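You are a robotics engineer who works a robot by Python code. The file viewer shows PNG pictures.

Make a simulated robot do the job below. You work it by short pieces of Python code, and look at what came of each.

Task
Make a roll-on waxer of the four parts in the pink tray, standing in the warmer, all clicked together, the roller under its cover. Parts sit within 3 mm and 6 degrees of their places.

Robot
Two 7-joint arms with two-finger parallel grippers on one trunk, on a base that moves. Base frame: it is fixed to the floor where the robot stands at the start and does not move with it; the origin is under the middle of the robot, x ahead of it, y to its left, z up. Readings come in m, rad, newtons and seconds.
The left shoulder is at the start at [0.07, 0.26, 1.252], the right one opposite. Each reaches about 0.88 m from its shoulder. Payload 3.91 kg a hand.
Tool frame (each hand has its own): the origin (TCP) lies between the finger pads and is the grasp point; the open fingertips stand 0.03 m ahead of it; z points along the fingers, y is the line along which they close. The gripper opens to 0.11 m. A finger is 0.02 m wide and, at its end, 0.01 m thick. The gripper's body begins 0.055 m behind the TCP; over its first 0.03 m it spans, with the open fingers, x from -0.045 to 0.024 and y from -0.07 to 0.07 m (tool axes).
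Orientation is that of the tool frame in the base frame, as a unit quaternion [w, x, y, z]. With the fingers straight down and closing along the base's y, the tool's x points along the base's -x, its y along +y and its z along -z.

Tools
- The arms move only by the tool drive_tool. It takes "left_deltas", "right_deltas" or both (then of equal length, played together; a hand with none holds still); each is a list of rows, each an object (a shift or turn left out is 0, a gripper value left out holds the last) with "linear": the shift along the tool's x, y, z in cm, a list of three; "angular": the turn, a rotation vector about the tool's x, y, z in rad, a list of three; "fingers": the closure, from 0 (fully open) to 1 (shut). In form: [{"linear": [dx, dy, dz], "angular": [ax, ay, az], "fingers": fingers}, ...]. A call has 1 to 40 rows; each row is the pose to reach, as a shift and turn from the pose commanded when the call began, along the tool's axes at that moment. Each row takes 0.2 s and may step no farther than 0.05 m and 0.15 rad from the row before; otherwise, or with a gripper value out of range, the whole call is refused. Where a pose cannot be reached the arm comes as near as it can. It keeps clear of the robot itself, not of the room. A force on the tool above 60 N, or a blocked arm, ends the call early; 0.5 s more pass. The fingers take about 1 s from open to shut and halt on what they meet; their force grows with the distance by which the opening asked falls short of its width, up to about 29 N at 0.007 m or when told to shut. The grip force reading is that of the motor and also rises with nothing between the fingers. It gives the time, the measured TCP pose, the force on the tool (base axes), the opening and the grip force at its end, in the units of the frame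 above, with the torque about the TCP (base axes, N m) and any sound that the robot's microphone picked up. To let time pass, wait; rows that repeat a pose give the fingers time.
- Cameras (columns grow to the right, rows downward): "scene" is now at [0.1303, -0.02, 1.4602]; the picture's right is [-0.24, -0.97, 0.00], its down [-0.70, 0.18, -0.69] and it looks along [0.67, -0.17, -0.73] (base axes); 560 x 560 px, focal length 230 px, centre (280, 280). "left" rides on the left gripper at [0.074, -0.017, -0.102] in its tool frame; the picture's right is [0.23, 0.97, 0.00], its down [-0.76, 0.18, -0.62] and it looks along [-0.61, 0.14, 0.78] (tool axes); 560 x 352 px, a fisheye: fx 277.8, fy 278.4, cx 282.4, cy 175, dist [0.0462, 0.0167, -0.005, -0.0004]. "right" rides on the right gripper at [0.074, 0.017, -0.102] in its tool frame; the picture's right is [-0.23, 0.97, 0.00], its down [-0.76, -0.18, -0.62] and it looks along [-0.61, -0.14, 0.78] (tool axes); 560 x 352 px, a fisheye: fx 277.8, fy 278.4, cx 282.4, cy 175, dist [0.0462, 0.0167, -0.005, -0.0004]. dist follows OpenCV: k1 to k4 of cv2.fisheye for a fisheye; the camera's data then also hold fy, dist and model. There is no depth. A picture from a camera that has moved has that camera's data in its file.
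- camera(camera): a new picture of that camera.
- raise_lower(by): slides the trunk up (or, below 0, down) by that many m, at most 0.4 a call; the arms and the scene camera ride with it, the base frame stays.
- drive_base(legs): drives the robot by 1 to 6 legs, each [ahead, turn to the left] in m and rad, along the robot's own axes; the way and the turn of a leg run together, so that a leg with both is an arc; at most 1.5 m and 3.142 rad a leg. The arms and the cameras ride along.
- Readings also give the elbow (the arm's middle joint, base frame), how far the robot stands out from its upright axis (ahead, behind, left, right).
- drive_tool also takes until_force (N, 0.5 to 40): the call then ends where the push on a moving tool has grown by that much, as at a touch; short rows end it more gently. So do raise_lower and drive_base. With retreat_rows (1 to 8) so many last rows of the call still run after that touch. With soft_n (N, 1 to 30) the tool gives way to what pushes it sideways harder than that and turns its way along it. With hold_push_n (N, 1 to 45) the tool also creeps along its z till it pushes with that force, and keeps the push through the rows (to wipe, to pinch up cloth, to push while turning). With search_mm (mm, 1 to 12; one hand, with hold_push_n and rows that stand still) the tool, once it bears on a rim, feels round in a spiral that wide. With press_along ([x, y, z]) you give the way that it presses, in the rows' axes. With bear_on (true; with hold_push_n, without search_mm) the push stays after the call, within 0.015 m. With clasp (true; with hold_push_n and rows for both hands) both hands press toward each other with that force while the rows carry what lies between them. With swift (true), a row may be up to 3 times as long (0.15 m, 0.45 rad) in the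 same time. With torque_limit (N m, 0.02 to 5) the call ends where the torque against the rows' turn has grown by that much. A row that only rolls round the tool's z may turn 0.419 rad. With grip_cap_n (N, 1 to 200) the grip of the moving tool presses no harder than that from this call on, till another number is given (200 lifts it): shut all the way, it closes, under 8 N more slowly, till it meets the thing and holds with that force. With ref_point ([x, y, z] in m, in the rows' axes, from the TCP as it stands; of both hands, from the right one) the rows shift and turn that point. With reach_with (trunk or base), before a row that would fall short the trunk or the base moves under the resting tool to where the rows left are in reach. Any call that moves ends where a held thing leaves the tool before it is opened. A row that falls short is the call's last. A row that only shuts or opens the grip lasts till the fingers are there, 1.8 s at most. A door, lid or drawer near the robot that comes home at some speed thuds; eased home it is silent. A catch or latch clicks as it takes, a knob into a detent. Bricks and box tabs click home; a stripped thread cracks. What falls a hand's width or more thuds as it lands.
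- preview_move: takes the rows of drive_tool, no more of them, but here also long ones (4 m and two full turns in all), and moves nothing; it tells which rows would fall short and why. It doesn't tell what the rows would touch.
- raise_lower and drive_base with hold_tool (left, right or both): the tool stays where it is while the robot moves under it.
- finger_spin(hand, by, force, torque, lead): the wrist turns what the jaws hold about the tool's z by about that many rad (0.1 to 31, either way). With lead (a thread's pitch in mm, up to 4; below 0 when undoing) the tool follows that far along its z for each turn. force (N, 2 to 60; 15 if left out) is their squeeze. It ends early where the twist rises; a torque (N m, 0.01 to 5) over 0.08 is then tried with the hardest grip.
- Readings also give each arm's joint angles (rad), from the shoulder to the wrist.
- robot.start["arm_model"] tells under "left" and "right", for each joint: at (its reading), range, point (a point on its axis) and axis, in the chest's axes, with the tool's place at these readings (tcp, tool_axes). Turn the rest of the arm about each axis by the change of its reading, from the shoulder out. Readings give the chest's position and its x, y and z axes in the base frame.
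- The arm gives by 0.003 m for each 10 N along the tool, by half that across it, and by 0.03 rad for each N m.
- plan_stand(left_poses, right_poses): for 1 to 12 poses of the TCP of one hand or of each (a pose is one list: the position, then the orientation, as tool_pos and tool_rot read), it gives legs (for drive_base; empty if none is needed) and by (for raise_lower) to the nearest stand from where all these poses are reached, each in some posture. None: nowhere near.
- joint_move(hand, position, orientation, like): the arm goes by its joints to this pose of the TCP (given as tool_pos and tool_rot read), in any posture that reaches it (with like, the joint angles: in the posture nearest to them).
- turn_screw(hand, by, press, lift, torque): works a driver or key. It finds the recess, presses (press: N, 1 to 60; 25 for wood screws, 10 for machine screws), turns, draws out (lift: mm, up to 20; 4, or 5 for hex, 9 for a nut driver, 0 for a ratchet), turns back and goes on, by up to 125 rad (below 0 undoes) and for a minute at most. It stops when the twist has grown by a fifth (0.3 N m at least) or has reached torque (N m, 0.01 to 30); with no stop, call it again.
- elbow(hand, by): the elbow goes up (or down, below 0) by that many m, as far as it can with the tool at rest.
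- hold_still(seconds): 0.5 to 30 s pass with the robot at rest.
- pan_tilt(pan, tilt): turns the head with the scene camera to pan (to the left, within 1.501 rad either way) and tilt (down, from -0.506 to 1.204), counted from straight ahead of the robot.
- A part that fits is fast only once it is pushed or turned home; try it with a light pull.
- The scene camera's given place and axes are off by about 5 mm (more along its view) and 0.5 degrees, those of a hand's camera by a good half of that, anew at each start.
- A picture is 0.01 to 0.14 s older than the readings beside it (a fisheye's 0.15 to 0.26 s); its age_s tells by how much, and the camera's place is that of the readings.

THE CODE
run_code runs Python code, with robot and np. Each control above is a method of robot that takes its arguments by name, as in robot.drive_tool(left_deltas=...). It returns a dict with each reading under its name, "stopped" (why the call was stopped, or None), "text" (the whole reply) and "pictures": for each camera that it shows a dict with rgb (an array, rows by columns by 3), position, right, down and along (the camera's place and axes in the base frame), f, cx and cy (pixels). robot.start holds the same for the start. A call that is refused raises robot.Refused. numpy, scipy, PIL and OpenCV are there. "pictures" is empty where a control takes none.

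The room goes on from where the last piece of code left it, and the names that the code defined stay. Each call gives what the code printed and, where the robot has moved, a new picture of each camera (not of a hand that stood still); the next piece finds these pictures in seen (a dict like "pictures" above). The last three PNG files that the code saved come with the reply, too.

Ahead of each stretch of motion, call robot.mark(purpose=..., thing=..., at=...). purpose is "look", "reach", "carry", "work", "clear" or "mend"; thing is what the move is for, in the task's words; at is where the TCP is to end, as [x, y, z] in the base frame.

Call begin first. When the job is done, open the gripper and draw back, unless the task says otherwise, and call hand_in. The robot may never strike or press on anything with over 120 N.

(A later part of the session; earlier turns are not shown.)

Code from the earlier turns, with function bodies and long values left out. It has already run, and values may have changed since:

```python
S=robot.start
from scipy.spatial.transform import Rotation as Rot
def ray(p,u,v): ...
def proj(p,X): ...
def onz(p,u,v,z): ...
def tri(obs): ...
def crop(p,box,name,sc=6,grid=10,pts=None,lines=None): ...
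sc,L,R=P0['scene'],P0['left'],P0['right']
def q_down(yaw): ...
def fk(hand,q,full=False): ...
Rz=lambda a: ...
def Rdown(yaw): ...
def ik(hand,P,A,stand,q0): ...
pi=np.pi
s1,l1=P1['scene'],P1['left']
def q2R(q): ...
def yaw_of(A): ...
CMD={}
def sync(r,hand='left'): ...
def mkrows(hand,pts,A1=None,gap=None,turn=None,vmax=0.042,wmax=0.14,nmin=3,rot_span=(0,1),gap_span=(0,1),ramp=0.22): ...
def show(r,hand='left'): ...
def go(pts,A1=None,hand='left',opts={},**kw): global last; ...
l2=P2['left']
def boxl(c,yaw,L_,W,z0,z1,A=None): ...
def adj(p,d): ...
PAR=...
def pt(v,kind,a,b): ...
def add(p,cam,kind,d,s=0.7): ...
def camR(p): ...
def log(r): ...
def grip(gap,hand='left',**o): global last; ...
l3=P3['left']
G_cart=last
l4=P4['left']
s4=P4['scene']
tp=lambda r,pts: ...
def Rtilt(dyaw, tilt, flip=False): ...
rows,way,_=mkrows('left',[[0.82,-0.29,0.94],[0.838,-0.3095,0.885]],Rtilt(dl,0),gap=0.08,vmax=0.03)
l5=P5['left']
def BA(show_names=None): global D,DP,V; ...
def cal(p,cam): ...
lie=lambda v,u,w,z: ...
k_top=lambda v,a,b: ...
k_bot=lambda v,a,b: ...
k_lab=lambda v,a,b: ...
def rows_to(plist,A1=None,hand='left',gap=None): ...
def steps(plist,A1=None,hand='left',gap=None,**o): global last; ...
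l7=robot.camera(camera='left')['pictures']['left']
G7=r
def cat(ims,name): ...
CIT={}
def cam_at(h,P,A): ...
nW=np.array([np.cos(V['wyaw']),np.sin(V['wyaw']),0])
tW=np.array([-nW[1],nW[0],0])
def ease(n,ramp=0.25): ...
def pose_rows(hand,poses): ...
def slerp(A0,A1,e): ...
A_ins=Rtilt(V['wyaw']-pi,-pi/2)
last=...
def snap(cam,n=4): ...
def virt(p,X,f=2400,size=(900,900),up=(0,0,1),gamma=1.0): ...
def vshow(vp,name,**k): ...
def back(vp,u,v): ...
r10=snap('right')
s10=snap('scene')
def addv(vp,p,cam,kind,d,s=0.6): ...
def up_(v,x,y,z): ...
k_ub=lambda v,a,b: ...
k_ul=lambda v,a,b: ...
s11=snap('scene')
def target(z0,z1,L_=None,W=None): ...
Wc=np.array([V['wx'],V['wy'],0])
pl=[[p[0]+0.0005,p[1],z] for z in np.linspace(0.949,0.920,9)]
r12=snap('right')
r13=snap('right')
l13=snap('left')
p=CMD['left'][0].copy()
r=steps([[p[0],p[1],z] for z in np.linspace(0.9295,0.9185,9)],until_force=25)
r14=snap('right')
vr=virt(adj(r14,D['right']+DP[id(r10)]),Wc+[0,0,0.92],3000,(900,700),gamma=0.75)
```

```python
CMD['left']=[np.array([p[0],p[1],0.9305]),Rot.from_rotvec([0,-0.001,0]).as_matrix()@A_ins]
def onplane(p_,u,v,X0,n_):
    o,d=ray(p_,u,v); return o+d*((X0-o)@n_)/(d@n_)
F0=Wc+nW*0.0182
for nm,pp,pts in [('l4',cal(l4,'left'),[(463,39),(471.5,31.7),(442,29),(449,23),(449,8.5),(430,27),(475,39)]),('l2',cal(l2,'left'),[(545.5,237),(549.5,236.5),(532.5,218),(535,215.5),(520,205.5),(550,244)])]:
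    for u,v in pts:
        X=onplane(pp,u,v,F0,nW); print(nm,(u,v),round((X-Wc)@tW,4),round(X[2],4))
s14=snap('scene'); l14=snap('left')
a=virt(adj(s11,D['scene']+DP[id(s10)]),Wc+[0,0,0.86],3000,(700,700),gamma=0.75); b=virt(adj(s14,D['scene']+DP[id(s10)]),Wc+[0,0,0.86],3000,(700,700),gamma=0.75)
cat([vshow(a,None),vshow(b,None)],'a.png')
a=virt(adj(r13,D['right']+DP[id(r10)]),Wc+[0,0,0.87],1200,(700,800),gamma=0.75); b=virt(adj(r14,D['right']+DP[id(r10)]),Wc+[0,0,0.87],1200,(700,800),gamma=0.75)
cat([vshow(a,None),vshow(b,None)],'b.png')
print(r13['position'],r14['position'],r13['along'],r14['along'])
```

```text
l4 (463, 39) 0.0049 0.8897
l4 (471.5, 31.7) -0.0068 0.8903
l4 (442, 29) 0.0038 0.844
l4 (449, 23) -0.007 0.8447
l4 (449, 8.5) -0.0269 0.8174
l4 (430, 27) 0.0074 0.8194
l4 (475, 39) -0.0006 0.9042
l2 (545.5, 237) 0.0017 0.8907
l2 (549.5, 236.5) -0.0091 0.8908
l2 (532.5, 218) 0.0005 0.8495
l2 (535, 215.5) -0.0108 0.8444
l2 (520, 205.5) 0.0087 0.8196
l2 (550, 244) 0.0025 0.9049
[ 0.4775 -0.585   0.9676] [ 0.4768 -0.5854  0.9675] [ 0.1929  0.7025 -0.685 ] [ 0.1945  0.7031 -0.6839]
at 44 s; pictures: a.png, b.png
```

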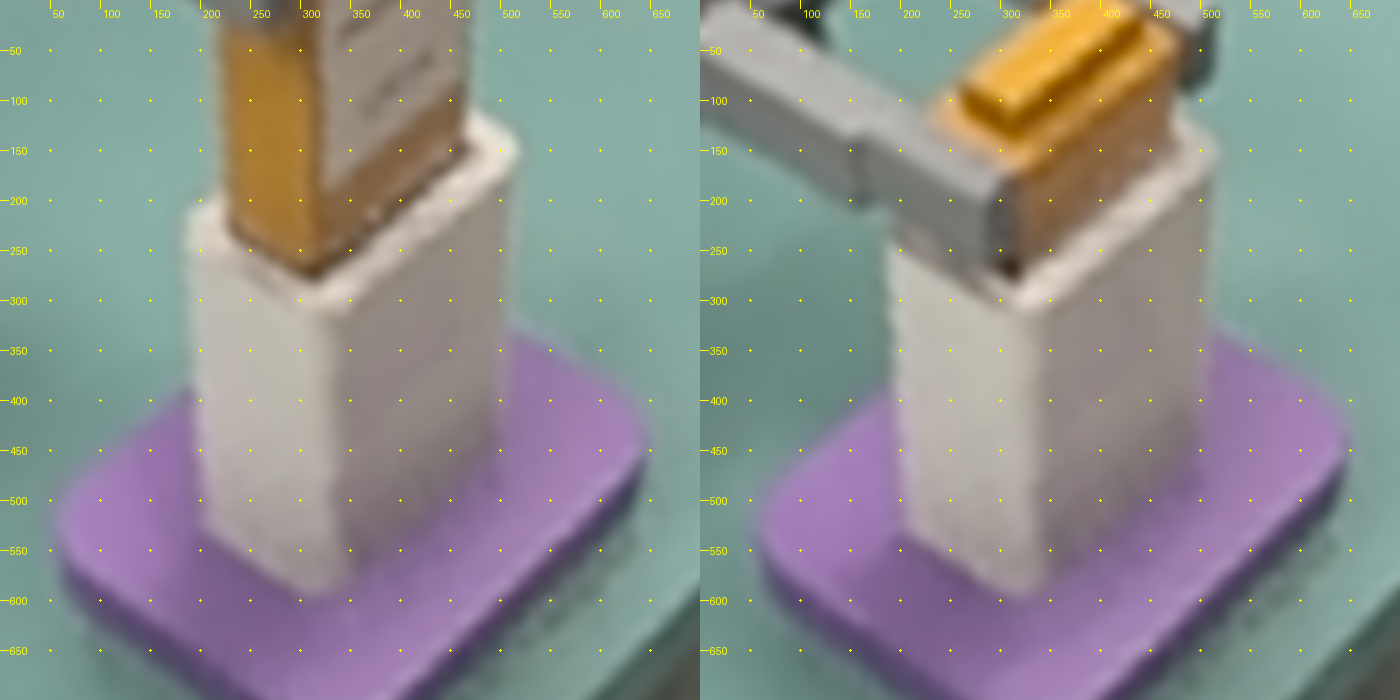

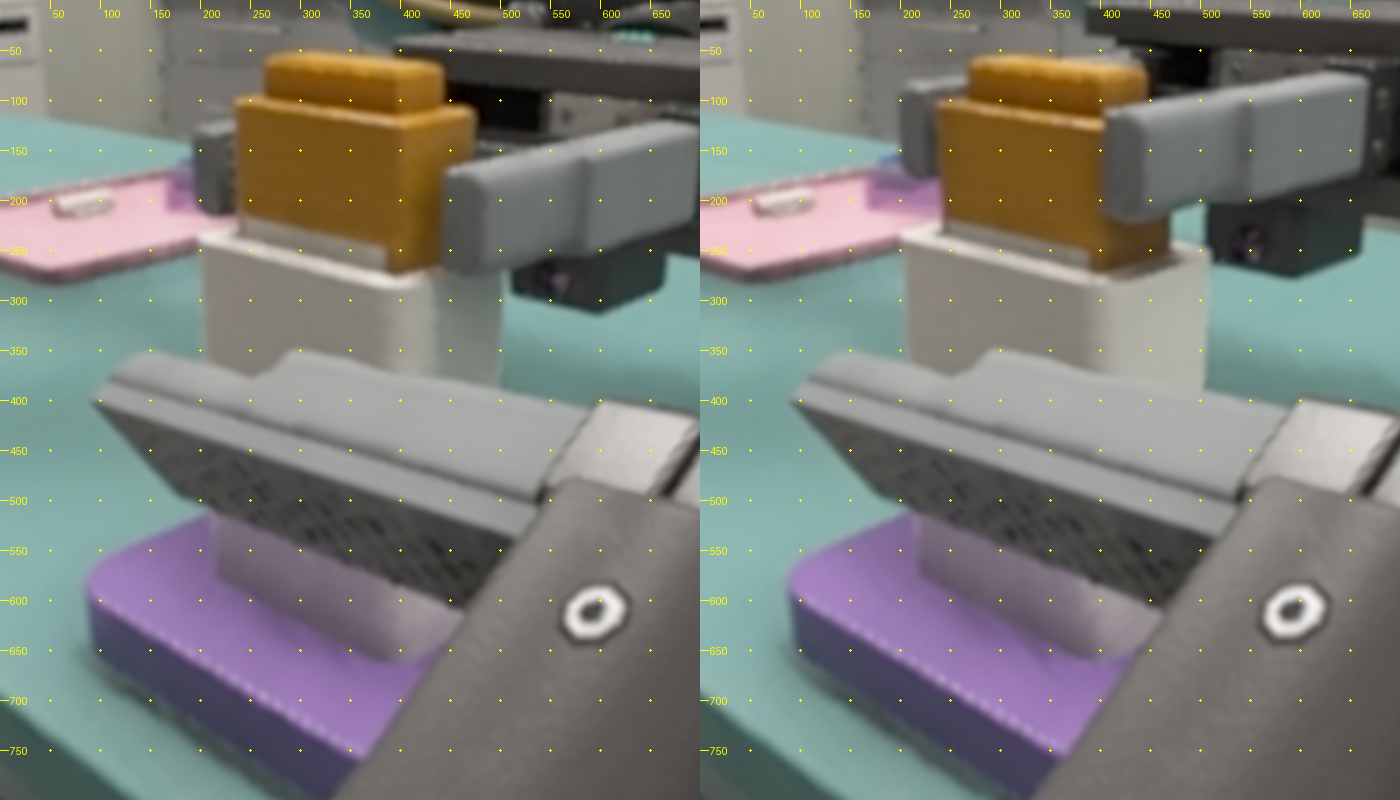

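```python
H0=np.array([0.93,0.127,0.81])
vh=[virt(cal(x,c),H0,f,(560,560),gamma=0.7) for x,c,f in [(l4,'left',3000),(l5,'left',3000),(s4,'scene',5000)]]
cat([vshow(v,None) for v in vh],'a.png')
C0=np.array([0.9,0.055,0.81])
vc=[virt(cal(x,c),C0,f,(560,560),gamma=1.5) for x,c,f in [(l4,'left',2500),(l1,'left',2500),(s4,'scene',4000)]]
cat([vshow(v,None) for v in vc],'b.png')
```

```text
at 44 s; pictures: a.png, b.png
```

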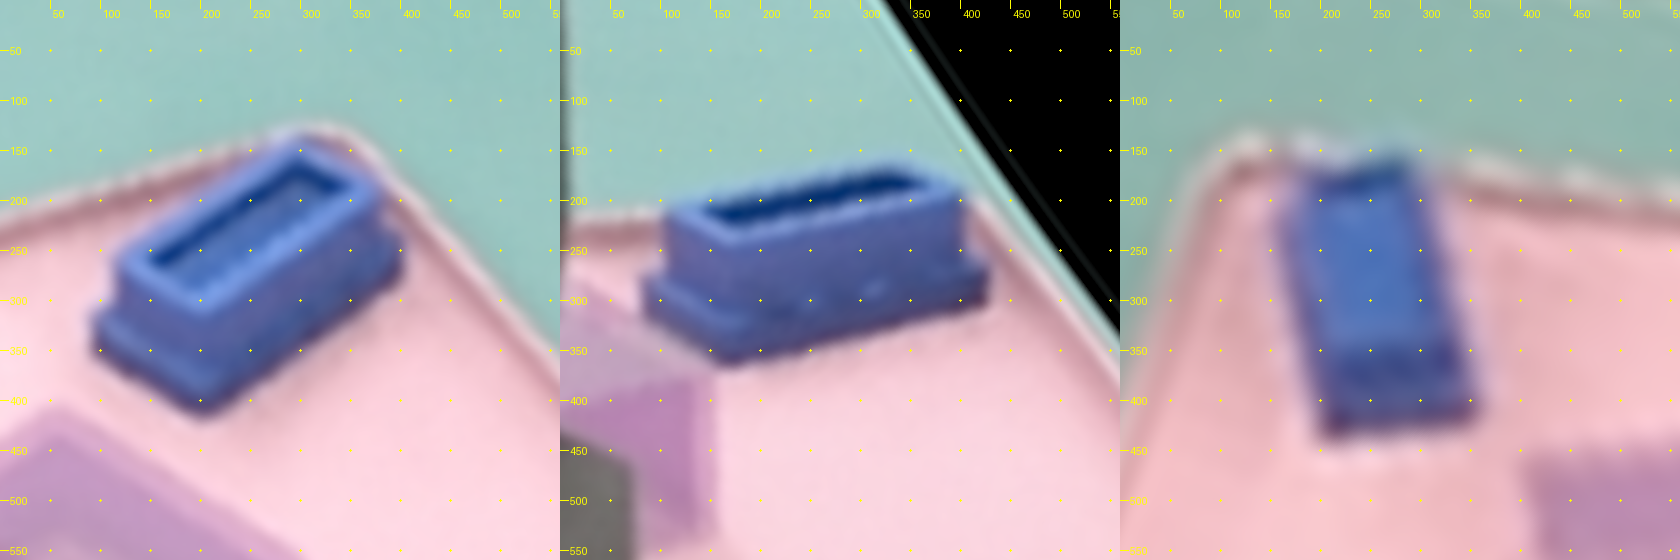

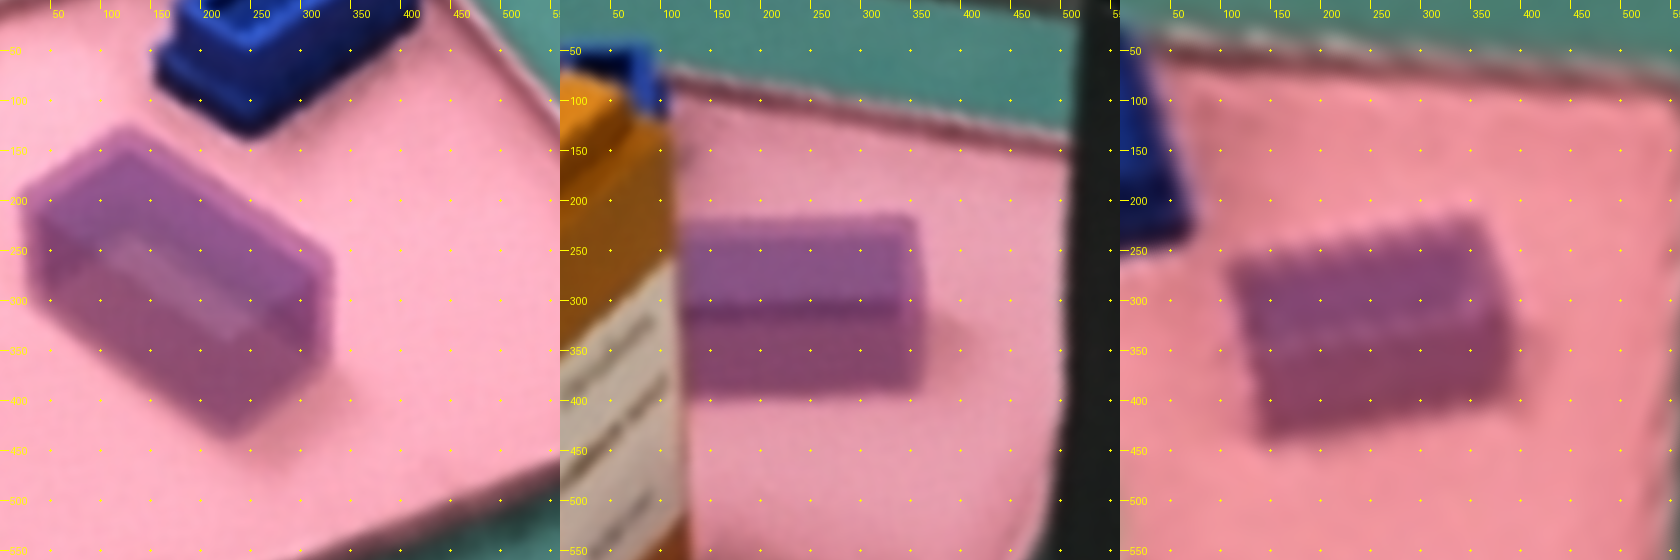

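```python
PAR['tz']=(0.799,0.0007)
PAR.update(hx=(0.93,.02),hy=(0.13,.02),hyaw=(0.55,.3),hL=(0.052,.005),hW=(0.025,.004),hH=(0.022,.005),hl=(0.046,.004),hw=(0.02,.004),hs=(0.009,.003),hpl=(0.038,.004),hpw=(0.013,.003),
 vx=(0.9,.02),vy=(0.058,.02),vyaw=(0.5,.3),vL=(0.052,.005),vW=(0.026,.004),vH=(0.025,.005))
hd_=lambda v,x,y,z:np.array([v['hx'],v['hy'],v['z0']+z])+Rz(v['hyaw'])@[x,y,0]
k_hb=lambda v,a,b:hd_(v,a*v['hL']/2,b*v['hW']/2,0)
k_hs=lambda v,a,b:hd_(v,a*v['hL']/2,b*v['hW']/2,v['hs'])
k_ht=lambda v,a,b:hd_(v,a*v['hl']/2,b*v['hw']/2,v['hH'])
k_hp=lambda v,a,b:hd_(v,a*v['hpl']/2,b*v['hpw']/2,v['hH'])
cv_=lambda v,a,b,z:np.array([v['vx'],v['vy'],v['z0']+z])+Rz(v['vyaw'])@[a*v['vW']/2,b*v['vL']/2,0]
k_vb=lambda v,a,b:cv_(v,a,b,0); k_vt=lambda v,a,b:cv_(v,a,b,v['vH'])
addv(vh[0],l4,'left',k_hb,dict(NL=(88,352),NR=(203,423),FR=(408,276)))
addv(vh[0],l4,'left',k_ht,dict(NL=(108,262),NR=(200,318),FR=(385,183),FL=(300,135)))
addv(vh[0],l4,'left',k_hp,dict(NL=(145,263),FR=(350,186),FL=(298,159)))
addv(vh[1],l5,'left',k_hb,dict(NL=(82,318),NR=(163,370),FR=(430,308)))
addv(vh[1],l5,'left',k_ht,dict(NL=(102,208),NR=(172,243),FR=(405,192),FL=(328,161)))
addv(vh[2],s4,'scene',k_hb,dict(NL=(198,445),NR=(365,425)))
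addv(vc[0],l4,'left',k_vb,dict(NL=(28,305),NR=(230,446),FR=(332,362)))
addv(vc[0],l4,'left',k_vt,dict(NL=(17,193),FL=(127,120),FR=(336,252)))
addv(vc[1],l1,'left',k_vb,dict(NR=(365,392))); addv(vc[1],l1,'left',k_vt,dict(FR=(357,212)))
addv(vc[2],s4,'scene',k_vb,dict(NL=(135,448),NR=(392,398))); addv(vc[2],s4,'scene',k_vt,dict(FL=(102,258),FR=(362,210)))
BA('hvz')
```

```text
{'z0': (0.8021, 0.0011), 'hx': (0.925, 0.0015), 'hy': (0.1293, 0.0017), 'hyaw': (0.5229, 0.0139), 'hL': (0.054, 0.001), 'hW': (0.0279, 0.001), 'hH': (0.0207, 0.0006), 'hl': (0.0478, 0.0009), 'hw': (0.0216, 0.0009), 'hs': (0.009, 0.003), 'hpl': (0.0397, 0.0014), 'hpw': (0.0124, 0.0013), 'vx': (0.8797, 0.0013), 'vy': (0.0555, 0.0014), 'vyaw': (0.5221, 0.0143), 'vL': (0.0539, 0.0008), 'vW': (0.0282, 0.0009), 'vH': (0.0284, 0.0009)}
left [-0.0003  0.001   0.0035 -0.001  -0.0001  0.0037] [0.0011 0.0009 0.0012 0.0023 0.0024 0.0023]
right [ 0.0029 -0.0002 -0.0038 -0.0002  0.0021 -0.0029] [0.0015 0.0012 0.0016 0.0029 0.0028 0.0028]
scene [-0.0006  0.0009  0.0024 -0.0033  0.0015 -0.0029] [0.0029 0.0027 0.0023 0.004  0.0041 0.0034]
rms 0.48 worst [(15, [494.0, 193.0], [-0.5, 1.9]), (36, [551.0, 257.0], [-1.7, 0.0]), (14, [513.0, 162.5], [1.5, -0.0]), (57, [502.7, 179.0], [1.5, 0.6])]
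at 44 s; pictures: none, as the robot has not moved
```

```python
st=(0.195,-0.061,-0.61,last['chest position'][2])
def fkw(q):
    P,A=fk('left',q); return Rz(st[2])@P+[st[0],st[1],st[3]],Rz(st[2])@A
p0,A0=CMD['left']; PH=np.array([V['hx'],V['hy'],0.88]); AH=Rdown(V['hyaw']+pi)
q0=ik('left',p0,A0,st,np.array(last['left_joint angles']))[0]; q1=ik('left',PH,AH,st,np.array([2,1.07,-2.31,1.44,-1.24,.25,-.17]))[0]; print(q0.round(2),q1.round(2))
LP=[]
for e in ease(32,0.15):
    s=max(0,(e-0.06)/0.94); P,A=fkw(q0+(q1-q0)*s)
    P=P+[0,0,0.045*min(1,e/0.08)*min(1,(1-e)/0.15)]
    LP.append((P,Rot.from_matrix(A).as_matrix()))
LP[-1]=(PH,AH)
cor=np.array([(x,y,z) for x in(-0.01,0.01) for y in(-.042,-.032,.032,.042) for z in(-.03,0,.03)]+[(x,y,-.055) for x in(-.045,.024) for y in(-.07,0,.07)])
Ap=A0
for P,A in LP:
    X=P+cor@A.T; loc=np.c_[np.abs((X-Wc)@nW)-0.012,np.abs((X-Wc)@tW)-0.025,X[:,2]-0.945]
    print(P.round(3),A[:,2].round(2),'clear',np.linalg.norm(np.maximum(loc,0),axis=1).min().round(3),'minz',X[:,2].min().round(3),Rot.from_matrix(Ap.T@A).magnitude().round(3)); Ap=A
rows=pose_rows('left',LP); print([round(np.linalg.norm(x['angular']),2) for x in rows])
print(robot.preview_move(left_deltas=rows)['text'])
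```

```text
[ 1.36  0.1  -1.81  0.69  0.    1.77 -1.9 ] [ 2.1   1.07 -2.34  1.45 -1.3   0.28 -0.11]
Traceback (most recent call last):
  File "code41", line 17, in <module>
    print(P.round(3),A[:,2].round(2),'clear',np.linalg.norm(np.maximum(loc,0),axis=1).min().round(3),'minz',X[:,2].min().round(3),Rot.from_matrix(Ap.T@A).magnitude().round(3)); Ap=A
                                                                                                                                  ^^^^^^^^^^^^^^^^^^^^^^^^^^^^^^^^^^^^^^^^^
AttributeError: 'float' object has no attribute 'round'
at 44 s; pictures: none, as the robot has not moved
```

```python
def chk(LP):
    Ap=CMD['left'][1]
    for P,A in LP:
        X=P+cor@A.T; loc=np.c_[np.abs((X-Wc)@nW)-0.012,np.abs((X-Wc)@tW)-0.025,X[:,2]-0.945]
        print(P.round(3),A[:,2].round(2),'clear',np.linalg.norm(np.maximum(loc,0),axis=1).min().round(3),'minz',X[:,2].min().round(3),round(Rot.from_matrix(Ap.T@A).magnitude(),3)); Ap=A
chk(LP)
rows=pose_rows('left',LP); print([round(float(np.linalg.norm(x['angular'])),2) for x in rows])
print(robot.preview_move(left_deltas=rows)['text'])
```

```text
[ 0.655 -0.385  0.933] [-0.99 -0.15 -0.  ] clear 0.007 minz 0.888 0.0
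[ 0.655 -0.385  0.939] [-0.99 -0.15 -0.  ] clear 0.007 minz 0.894 0.0
[ 0.655 -0.385  0.95 ] [-0.99 -0.15 -0.  ] clear 0.007 minz 0.905 0.0
[ 0.655 -0.385  0.965] [-0.99 -0.15 -0.  ] clear 0.012 minz 0.92 0.005
[ 0.67  -0.383  0.976] [-0.98 -0.21 -0.04] clear 0.019 minz 0.926 0.133
[ 0.686 -0.38   0.976] [-0.96 -0.27 -0.08] clear 0.017 minz 0.921 0.143
[ 0.703 -0.375  0.976] [-0.94 -0.32 -0.13] clear 0.031 minz 0.917 0.143
[ 0.72  -0.369  0.975] [-0.91 -0.37 -0.18] clear 0.043 minz 0.915 0.144
[ 0.737 -0.362  0.973] [-0.88 -0.42 -0.24] clear 0.057 minz 0.913 0.144
[ 0.754 -0.352  0.971] [-0.84 -0.46 -0.29] clear 0.071 minz 0.911 0.144
[ 0.772 -0.341  0.968] [-0.79 -0.5  -0.35] clear 0.087 minz 0.911 0.144
[ 0.79  -0.328  0.966] [-0.74 -0.53 -0.41] clear 0.103 minz 0.912 0.144
[ 0.807 -0.313  0.963] [-0.69 -0.55 -0.46] clear 0.121 minz 0.913 0.144
[ 0.824 -0.296  0.96 ] [-0.64 -0.57 -0.52] clear 0.14 minz 0.908 0.143
[ 0.841 -0.277  0.956] [-0.58 -0.58 -0.57] clear 0.16 minz 0.904 0.143
[ 0.856 -0.256  0.953] [-0.53 -0.58 -0.63] clear 0.182 minz 0.901 0.142
[ 0.871 -0.234  0.95 ] [-0.47 -0.57 -0.68] clear 0.204 minz 0.898 0.142
[ 0.885 -0.21   0.947] [-0.41 -0.55 -0.72] clear 0.228 minz 0.896 0.141
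[ 0.897 -0.185  0.945] [-0.35 -0.53 -0.77] clear 0.252 minz 0.894 0.14
[ 0.908 -0.158  0.942] [-0.3  -0.5  -0.81] clear 0.277 minz 0.893 0.139
[ 0.917 -0.13   0.94 ] [-0.25 -0.47 -0.85] clear 0.303 minz 0.892 0.137
[ 0.925 -0.101  0.937] [-0.2  -0.43 -0.88] clear 0.33 minz 0.891 0.135
[ 0.931 -0.071  0.935] [-0.16 -0.38 -0.91] clear 0.356 minz 0.89 0.134
[ 0.935 -0.04   0.933] [-0.12 -0.33 -0.94] clear 0.375 minz 0.89 0.131
[ 0.937 -0.01   0.931] [-0.09 -0.27 -0.96] clear 0.395 minz 0.89 0.129
[0.938 0.021 0.925] [-0.06 -0.22 -0.97] clear 0.414 minz 0.886 0.126
[0.936 0.052 0.912] [-0.04 -0.16 -0.99] clear 0.434 minz 0.876 0.123
[0.933 0.08  0.9  ] [-0.02 -0.1  -0.99] clear 0.453 minz 0.866 0.112
[0.93  0.102 0.891] [-0.01 -0.06 -1.  ] clear 0.469 minz 0.859 0.086
[0.927 0.117 0.885] [-0.   -0.03 -1.  ] clear 0.48 minz 0.854 0.06
[0.926 0.126 0.881] [-0.   -0.01 -1.  ] clear 0.487 minz 0.851 0.036
[0.925 0.129 0.88 ] [ 0.  0. -1.] clear 0.489 minz 0.85 0.012
[0.0, 0.0, 0.0, 0.0, 0.14, 0.28, 0.42, 0.57, 0.71, 0.85, 1.0, 1.14, 1.28, 1.42, 1.56, 1.7, 1.84, 1.98, 2.11, 2.25, 2.38, 2.51, 2.64, 2.76, 2.88, 3.0, 3.12, 3.06, 2.98, 2.92, 2.89, 2.88]
left hand would fall short: row 28 (row 28: joint 6 at its end (1 is at the shoulder); short by 0.02 m and 4.189 rad; another posture of the arm reaches the last pose; with reach_with the robot looks for a place from which the rows are in reach)
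at 44 s; pictures: scene
```

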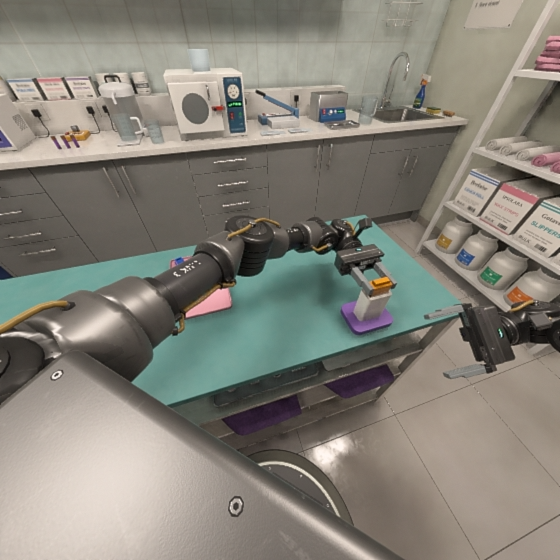

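```python
def pose_rows(hand,poses):
    p0,A0=CMD[hand]; rows=[]; prev=np.zeros(3)
    for P,A in poses:
        rv=Rot.from_matrix(A0.T@A).as_rotvec(); a=np.linalg.norm(rv)
        if a>1:
            alt=rv/a*(a-2*pi)
            if np.linalg.norm(alt-prev)<np.linalg.norm(rv-prev): rv=alt
        prev=rv; rows.append({'linear':(A0.T@(P-p0)*100).tolist(),'angular':rv.tolist()})
    return rows
rows=pose_rows('left',LP); rows[12]['fingers']=1-0.04/0.11
pv=robot.preview_move(left_deltas=rows)['text']; print(pv)
if 'every row' in pv:
    robot.mark(purpose='clear',thing='the wax cartridge',at=LP[4][0].tolist())
    r=grip(0.066)
    robot.mark(purpose='reach',thing='the roller head',at=[V['hx'],V['hy'],0.841])
    r=robot.drive_tool(left_deltas=rows); last=r; show(r)
    if r['stopped']: sync(r)
    else: CMD['left']=[PH,AH]; log(r)
```

```text
every row is in reach
t 44.7 stopped None pos [0.6559, -0.3838, 0.9285] yaw 4.7839 z [-9.898e-01 -1.425e-01  1.000e-04] F [-0.6, 0.4, -0.7] T [0.01, 0.0, 0.01] gap 0.0657 0.1 q [1.361, 0.098, -1.813, 0.677, 0.003, 1.782, -1.902]
   >> left_mean force: [-0.79, 0.18, 1.5]
   >> right_mean force: [-0.11, -0.27, 0.18]
   >> left joints allow a turn about the tool's z of: [1.222, -4.712]
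t 51.5 stopped None pos [0.9266, 0.1301, 0.8779] yaw 3.6616 z [ 4.4e-03 -9.0e-04 -1.0e+00] F [0.3, 0.3, 0.1] T [-0.02, 0.01, -0.02] gap 0.0396 0.1 q [1.997, 1.1, -2.159, 1.422, -1.393, 0.215, -0.155]
   >> left joints allow a turn about the tool's z of: [2.793, -3.142]
   meas-cmd mm [ 1.6  0.8 -2.1] rot [-0.0009 -0.0044 -0.0028]
at 51 s; pictures: scene, left
```

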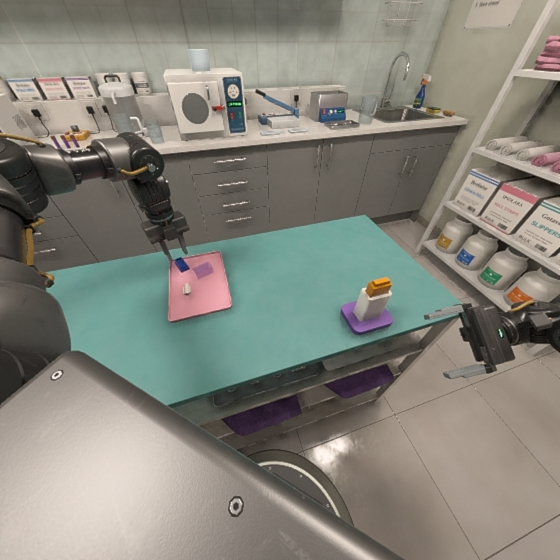

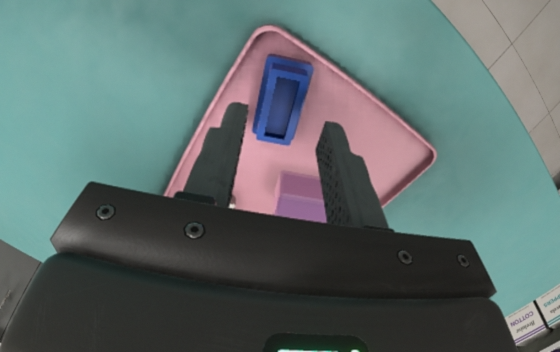

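```python
l15=snap('left'); r15=snap('right'); s15=snap('scene'); G15=last
hu=np.array([np.cos(V['hyaw']),np.sin(V['hyaw']),0])
v15=virt(cal(l15,'left'),[V['hx'],V['hy'],0.815],2400,(800,1000),up=hu,gamma=0.6); vshow(v15,'a.png',pts=[k(V,a,b) for k in (k_ht,k_hs) for a in(-1,1) for b in(-1,1)])
```

```text
at 51 s; pictures: a.png
```

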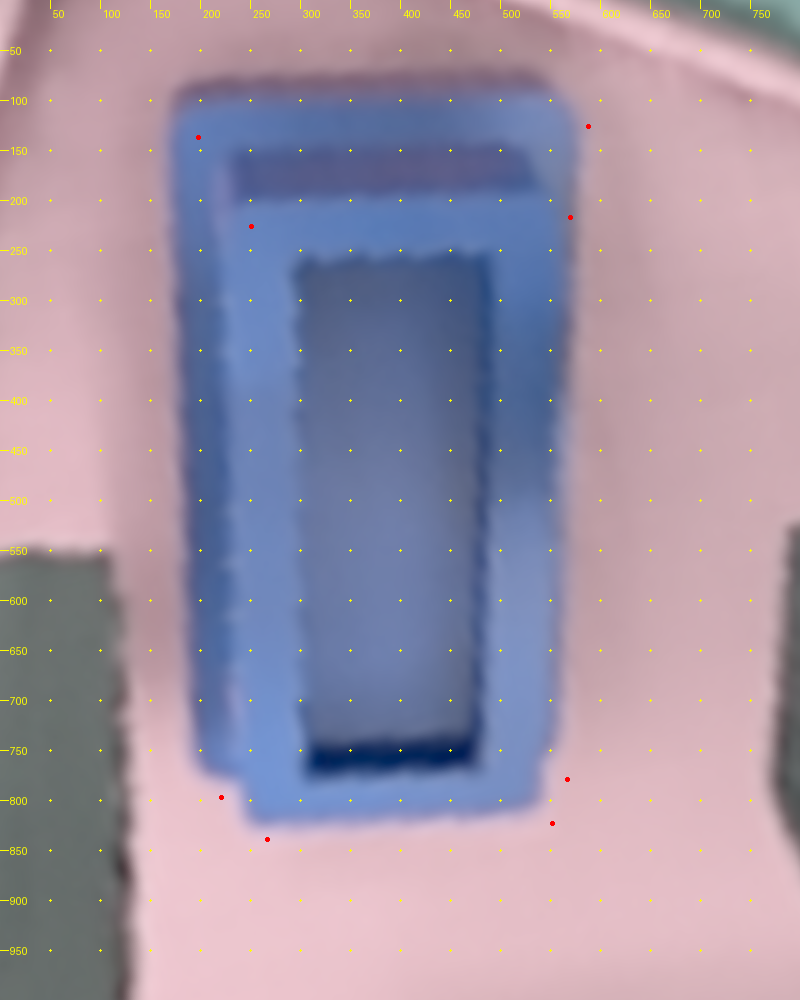

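```python
addv(v15,l15,'left',k_hp,dict(FL=(292,259),FR=(493,251),NR=(481,769),NL=(305,781)),.4)
addv(v15,l15,'left',k_ht,dict(FL=(226,206),FR=(556,193),NR=(540,813),NL=(244,828)),.5)
addv(v15,l15,'left',k_hs,dict(FL=(168,105),FR=(580,92),NL=(194,779)),.6)
addv(v15,l15,'left',k_hb,dict(FL=(168,82),FR=(555,68)),.8)
k_hu=lambda v,a,b:hd_(v,a*v['hl']/2,b*v['hw']/2,v['hs'])
addv(v15,l15,'left',k_hu,dict(FL=(217,150),FR=(527,142)),.7)
BA('hz'); print(DP[id(l15)])
vr=virt(cal(r15,'right'),Wc+[0,0,0.93],3000,(900,600),gamma=0.75); vshow(vr,'a.png',lines=target(0.9067,0.9355)+target(0.9355,0.9437,V['nL'],V['nW']))
```

```text
{'z0': (0.8021, 0.001), 'hx': (0.9253, 0.0008), 'hy': (0.1309, 0.0009), 'hyaw': (0.5241, 0.0043), 'hL': (0.0551, 0.0005), 'hW': (0.0292, 0.0004), 'hH': (0.0207, 0.0005), 'hl': (0.0483, 0.0004), 'hw': (0.0223, 0.0003), 'hs': (0.0074, 0.0008), 'hpl': (0.0405, 0.0003), 'hpw': (0.0134, 0.0003)}
left [-0.0002  0.001   0.0035 -0.0016 -0.0006  0.0031] [0.001  0.0009 0.001  0.0022 0.0023 0.0019]
right [ 0.0029 -0.0003 -0.0037 -0.0003  0.0024 -0.003 ] [0.0015 0.0012 0.0016 0.0029 0.0029 0.0028]
scene [-0.0004  0.0009  0.0023 -0.0032  0.0007 -0.003 ] [0.0029 0.0027 0.0021 0.004  0.004  0.0033]
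rms 0.48 worst [(15, [494.0, 193.0], [-0.6, 2.0]), (36, [551.0, 257.0], [-1.7, 0.0]), (57, [502.7, 179.0], [1.6, 0.6]), (14, [513.0, 162.5], [1.5, 0.0])]
[ 6.41464563e-05  3.74572819e-05  2.66203092e-04 -1.93273598e-04
  1.76992806e-04 -1.07882553e-06]
at 51 s; pictures: a.png
```

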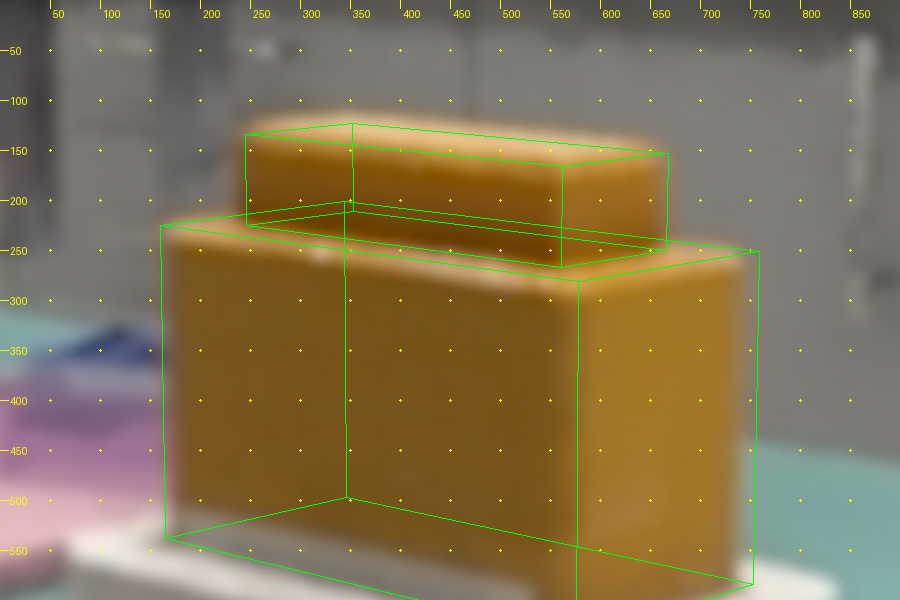

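```python
robot.mark(purpose='reach',thing='the roller head',at=[V['hx'],V['hy'],0.841])
r=go([[V['hx']-0.0012,V['hy']-0.0005,0.8422]],Rdown(V['hyaw']+pi+0.002),vmax=0.012); log(r)
if not r['stopped'] and 0.8403<r['left_tool_pos'][2]<0.8432:
    r=grip(0); log(r)
l16=snap('left'); G16=r
```

```text
t 52.8 stopped None pos [0.9233, 0.1332, 0.8393] yaw 3.6674 z [ 1.9e-03  5.0e-04 -1.0e+00] F [-0.2, 0.5, 0.3] T [-0.01, 0.0, 0.0] gap 0.0396 0.1 q [1.906, 1.114, -2.154, 1.431, -1.311, 0.182, -0.136]
   >> left joints allow a turn about the tool's z of: [2.967, -3.142]
   meas-cmd mm [-0.8  2.8 -2.9] rot [ 0.0005 -0.0019 -0.0002]
at 53 s; pictures: scene, left
```

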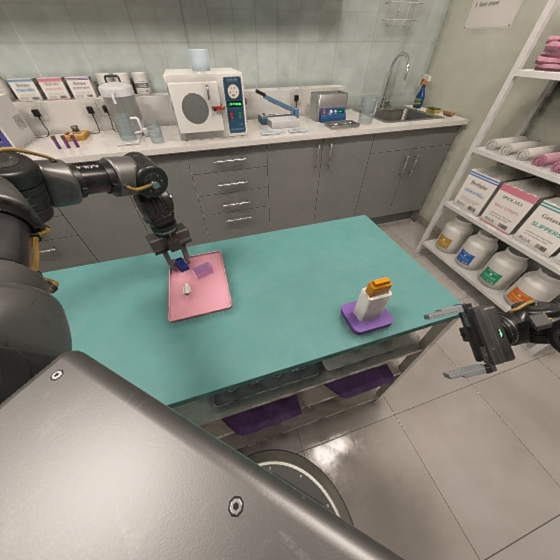

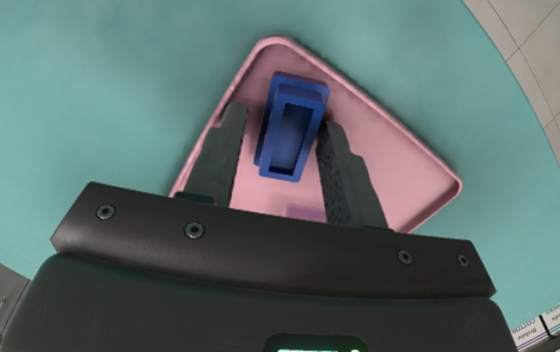

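```python
prs=[(S,L),(G_cart,l3),(G7,l7),(G15,l15),(G16,l16)]
ts=[];Rs=[]
for g,p_ in prs:
    A=q2R(g['left_tool_rot']); ts.append(A.T@(p_['position']-np.array(g['left_tool_pos']))); Rs.append(A.T@camR(p_))
print(np.round(ts,4)); Rm=Rot.from_matrix(Rs).mean(); print((Rot.from_matrix(Rs)*Rm.inv()).as_rotvec().round(4),Rm.as_matrix().round(4))
CIT['left']=(np.array([0.0738,-0.0171,-0.1022]),Rm.as_matrix())
def intool(p_):
    q=cam_at('left',[0,0,0],np.eye(3)); q['rgb']=p_['rgb']; return adj(q,D['left'])
vt=virt(intool(l16),[0,0,0.02],1900,(1000,900),up=(1,0,0),gamma=0.6)
vshow(vt,'a.png',pts=[[x,y,.03] for x in(-.01,.01) for y in(-.0198,.0198)],lines=boxl((0,0),0,V['hpl'],V['hpw'],0.0165,0.0165))
```

```text
[[ 0.0734 -0.0177 -0.1035]
 [ 0.0726 -0.0172 -0.1025]
 [ 0.0739 -0.0178 -0.1024]
 [ 0.0735 -0.0173 -0.1015]
 [ 0.0735 -0.0174 -0.1022]]
[[ 0.0004  0.0004  0.002 ]
 [ 0.0008 -0.0003  0.    ]
 [-0.0009  0.0009 -0.0007]
 [ 0.0005 -0.0008  0.0005]
 [-0.0009 -0.0002 -0.0018]] [[ 2.269e-01 -7.613e-01 -6.074e-01]
 [ 9.739e-01  1.776e-01  1.412e-01]
 [ 4.000e-04 -6.236e-01  7.818e-01]]
at 53 s; pictures: a.png
```

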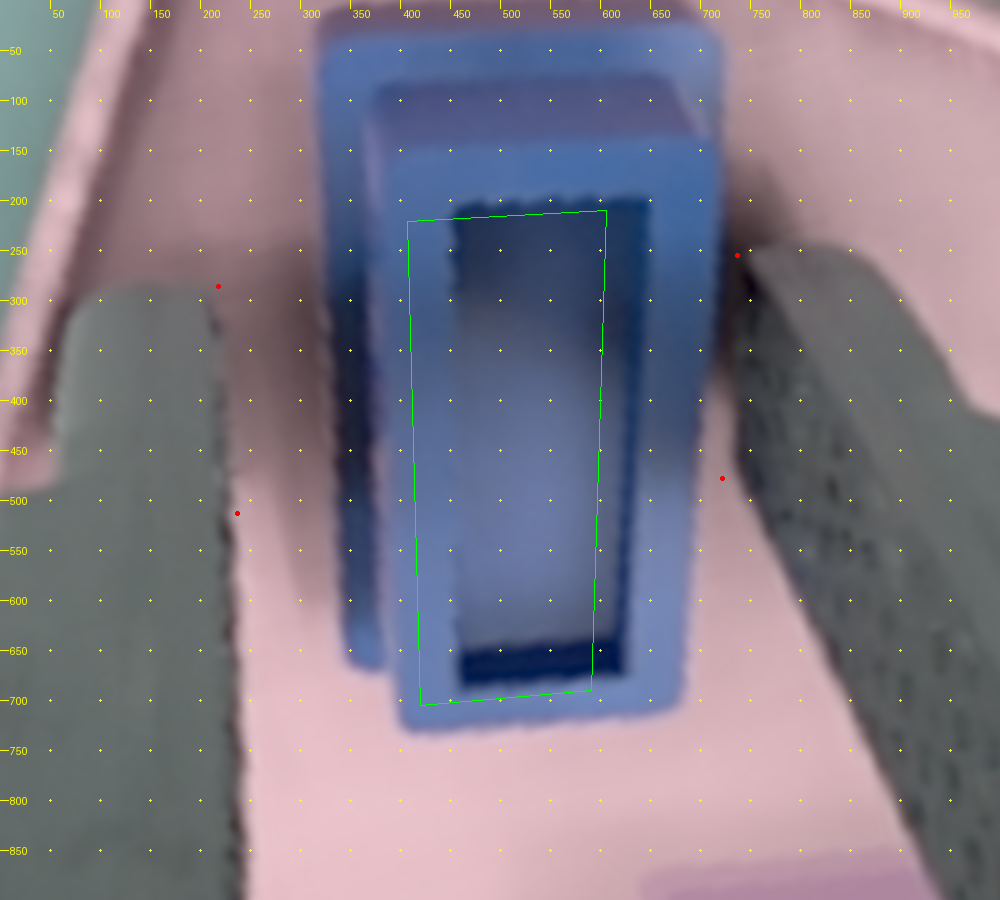

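```python
CIT['left']=(np.array([0.0736,-0.0173,-0.1022]),Rm.as_matrix())
p0,A0=CMD['left']
r=go([p0+A0@[0.0007,0.0026,-0.0019]],nmin=2); log(r)
if not r['stopped'] and 0.8402<r['left_tool_pos'][2]<0.8435:
    r=grip(0); log(r)
l17=snap('left'); G17=r
vt=virt(intool(l17),[0,0,0.02],1900,(1000,900),up=(1,0,0),gamma=0.6)
vshow(vt,'a.png',lines=boxl((0,0),0,V['hpl'],V['hpw'],0.0185,0.0185))
```

```text
t 53.6 stopped None pos [0.9266, 0.1295, 0.8414] yaw 3.6674 z [ 1.9e-03  5.0e-04 -1.0e+00] F [-0.1, 0.5, -0.5] T [0.0, 0.02, 0.0] gap 0.0396 0.0 q [1.906, 1.101, -2.152, 1.421, -1.312, 0.188, -0.134]
   >> left joints allow a turn about the tool's z of: [2.967, -3.142]
   meas-cmd mm [ 0.6  1.  -2.7] rot [ 0.0005 -0.0019 -0.0002]
t 54.6 stopped None pos [0.9264, 0.1294, 0.8419] yaw 3.6674 z [-5.0e-04  1.9e-03 -1.0e+00] F [-0.1, 0.5, 1.4] T [-0.02, 0.01, 0.01] gap 0.0223 28.8 q [1.906, 1.1, -2.152, 1.419, -1.314, 0.19, -0.136]
   >> left_mean force: [-0.36, 0.38, 1.33]
   >> right_mean force: [-0.02, -0.25, 0.15]
   >> left joints allow a turn about the tool's z of: [2.967, -3.142]
   meas-cmd mm [ 0.4  0.9 -2.2] rot [ 0.0019  0.0005 -0.0002]
at 55 s; pictures: scene, left, a.png
```

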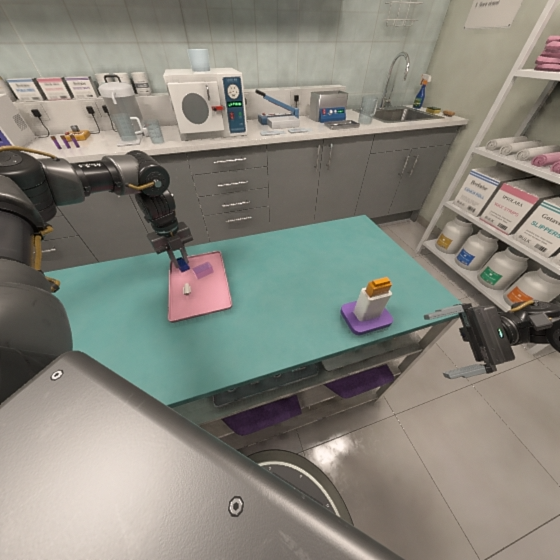

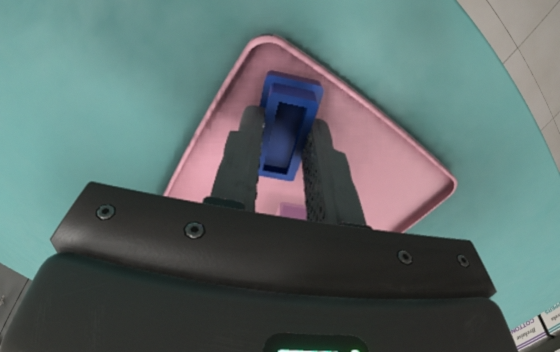

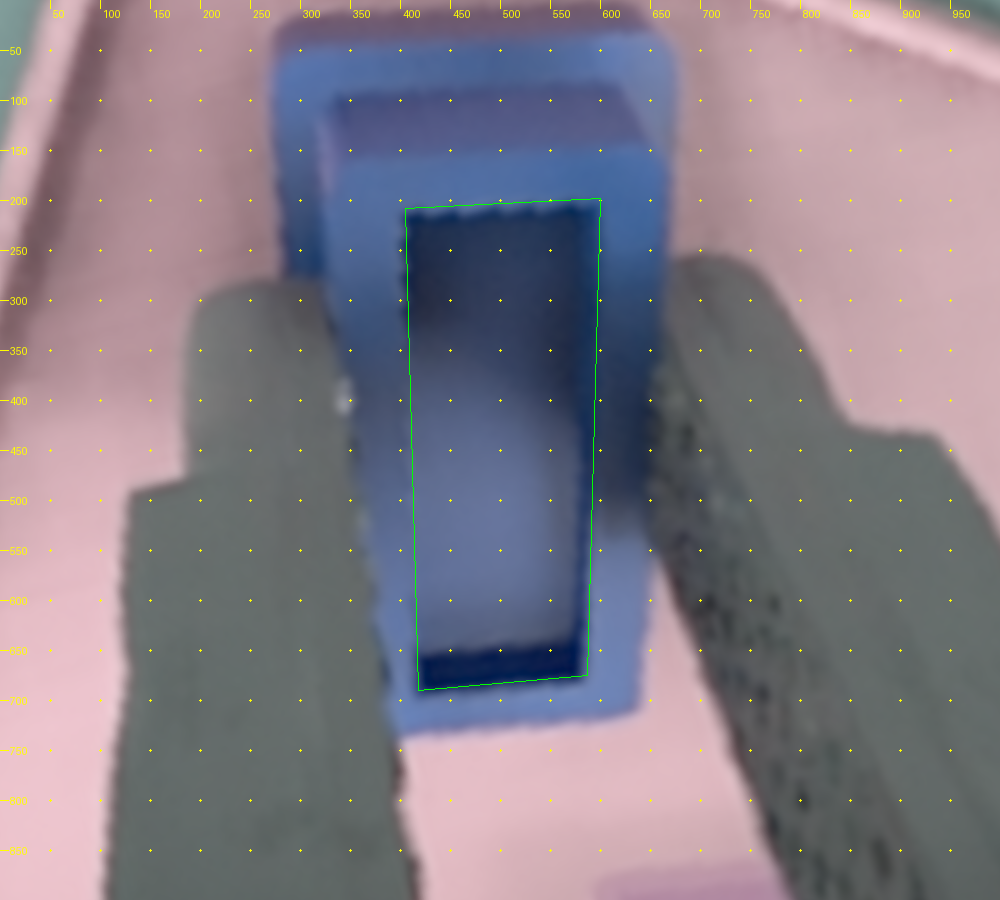

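```python
AW=Rdown(V['wyaw']+pi/2+0.002); p0=CMD['left'][0]
pts=[p0+[0,0,0.085],[0.73,-0.27,1.015],[Wc[0]-0.001,Wc[1],1.015],[Wc[0]-0.001,Wc[1],0.994]]
kw=dict(vmax=0.03,wmax=0.12,rot_span=(0.06,0.93))
rows,way,_=mkrows('left',pts,AW,**kw); print(len(rows)); print(way[::3].round(3))
pv=robot.preview_move(left_deltas=rows)['text']; print(pv)
if 'every row' in pv:
    robot.mark(purpose='carry',thing='the roller head, onto the cartridge',at=[Wc[0],Wc[1],0.975])
    r=go(pts,AW,**kw); log(r)
```

```text
28
[[ 0.926  0.128  0.847]
 [ 0.921  0.118  0.881]
 [ 0.894  0.063  0.928]
 [ 0.857 -0.013  0.957]
 [ 0.818 -0.091  0.976]
 [ 0.778 -0.17   0.993]
 [ 0.736 -0.248  1.006]
 [ 0.688 -0.323  1.015]
 [ 0.648 -0.375  1.008]
 [ 0.639 -0.386  0.994]]
every row is in reach
t 60.6 stopped None pos [0.6399, -0.3868, 0.9914] yaw 1.7165 z [-0.0041 -0.0017 -1.    ] F [-0.3, -0.2, 0.3] T [0.01, 0.01, -0.01] gap 0.0223 29.4 q [2.138, -0.141, -2.091, 1.306, -1.126, 0.698, -0.932]
   >> left joints allow a turn about the tool's z of: [2.443, -4.014]
   meas-cmd mm [ 0.9 -0.9 -2.6] rot [-0.0017  0.0041 -0.0015]
at 61 s; pictures: scene, left
```

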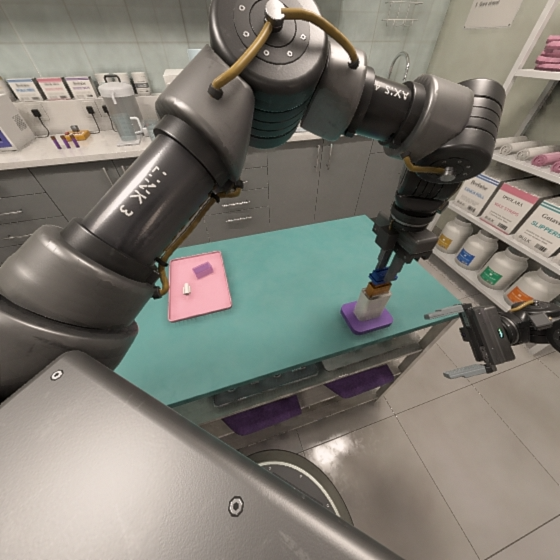

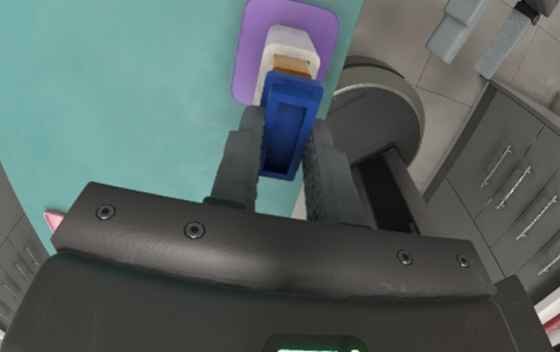

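```python
def rcam(p_):
    q=cal(r10,'right'); q['rgb']=p_['rgb']; return q
def toolpose(p_):
    A=camR(p_)@CIT['left'][1].T; return p_['position']-A@CIT['left'][0],A
l18=snap('left'); r18=snap('right'); G18=last; print(toolpose(l18)[0])
zb=last['left_tool_pos'][2]-0.0392
vr=virt(rcam(r18),Wc+[0,0,0.945],3600,(1000,800),gamma=0.7); vshow(vr,'a.png',lines=target(0.9067,0.9355)+target(0.9355,0.9437,V['nL'],V['nW'])+target(zb,zb+V['hs'],V['hL'],V['hW']))
vshow(vr,'c.png')
vt=virt(intool(l18),[0.025,0,0.045],2600,(900,900),up=(1,0,0),gamma=0.7)
dz=last['left_tool_pos'][2]-0.9355
vshow(vt,'b.png',lines=boxl((0,0),0,V['hpl'],V['hpw'],0.0185,0.0185)+boxl((0,0),0,V['cL'],V['cW'],dz,dz+0.029))
```

```text
[ 0.63945222 -0.3878301   0.99244378]
at 61 s; pictures: a.png, c.png, b.png
```

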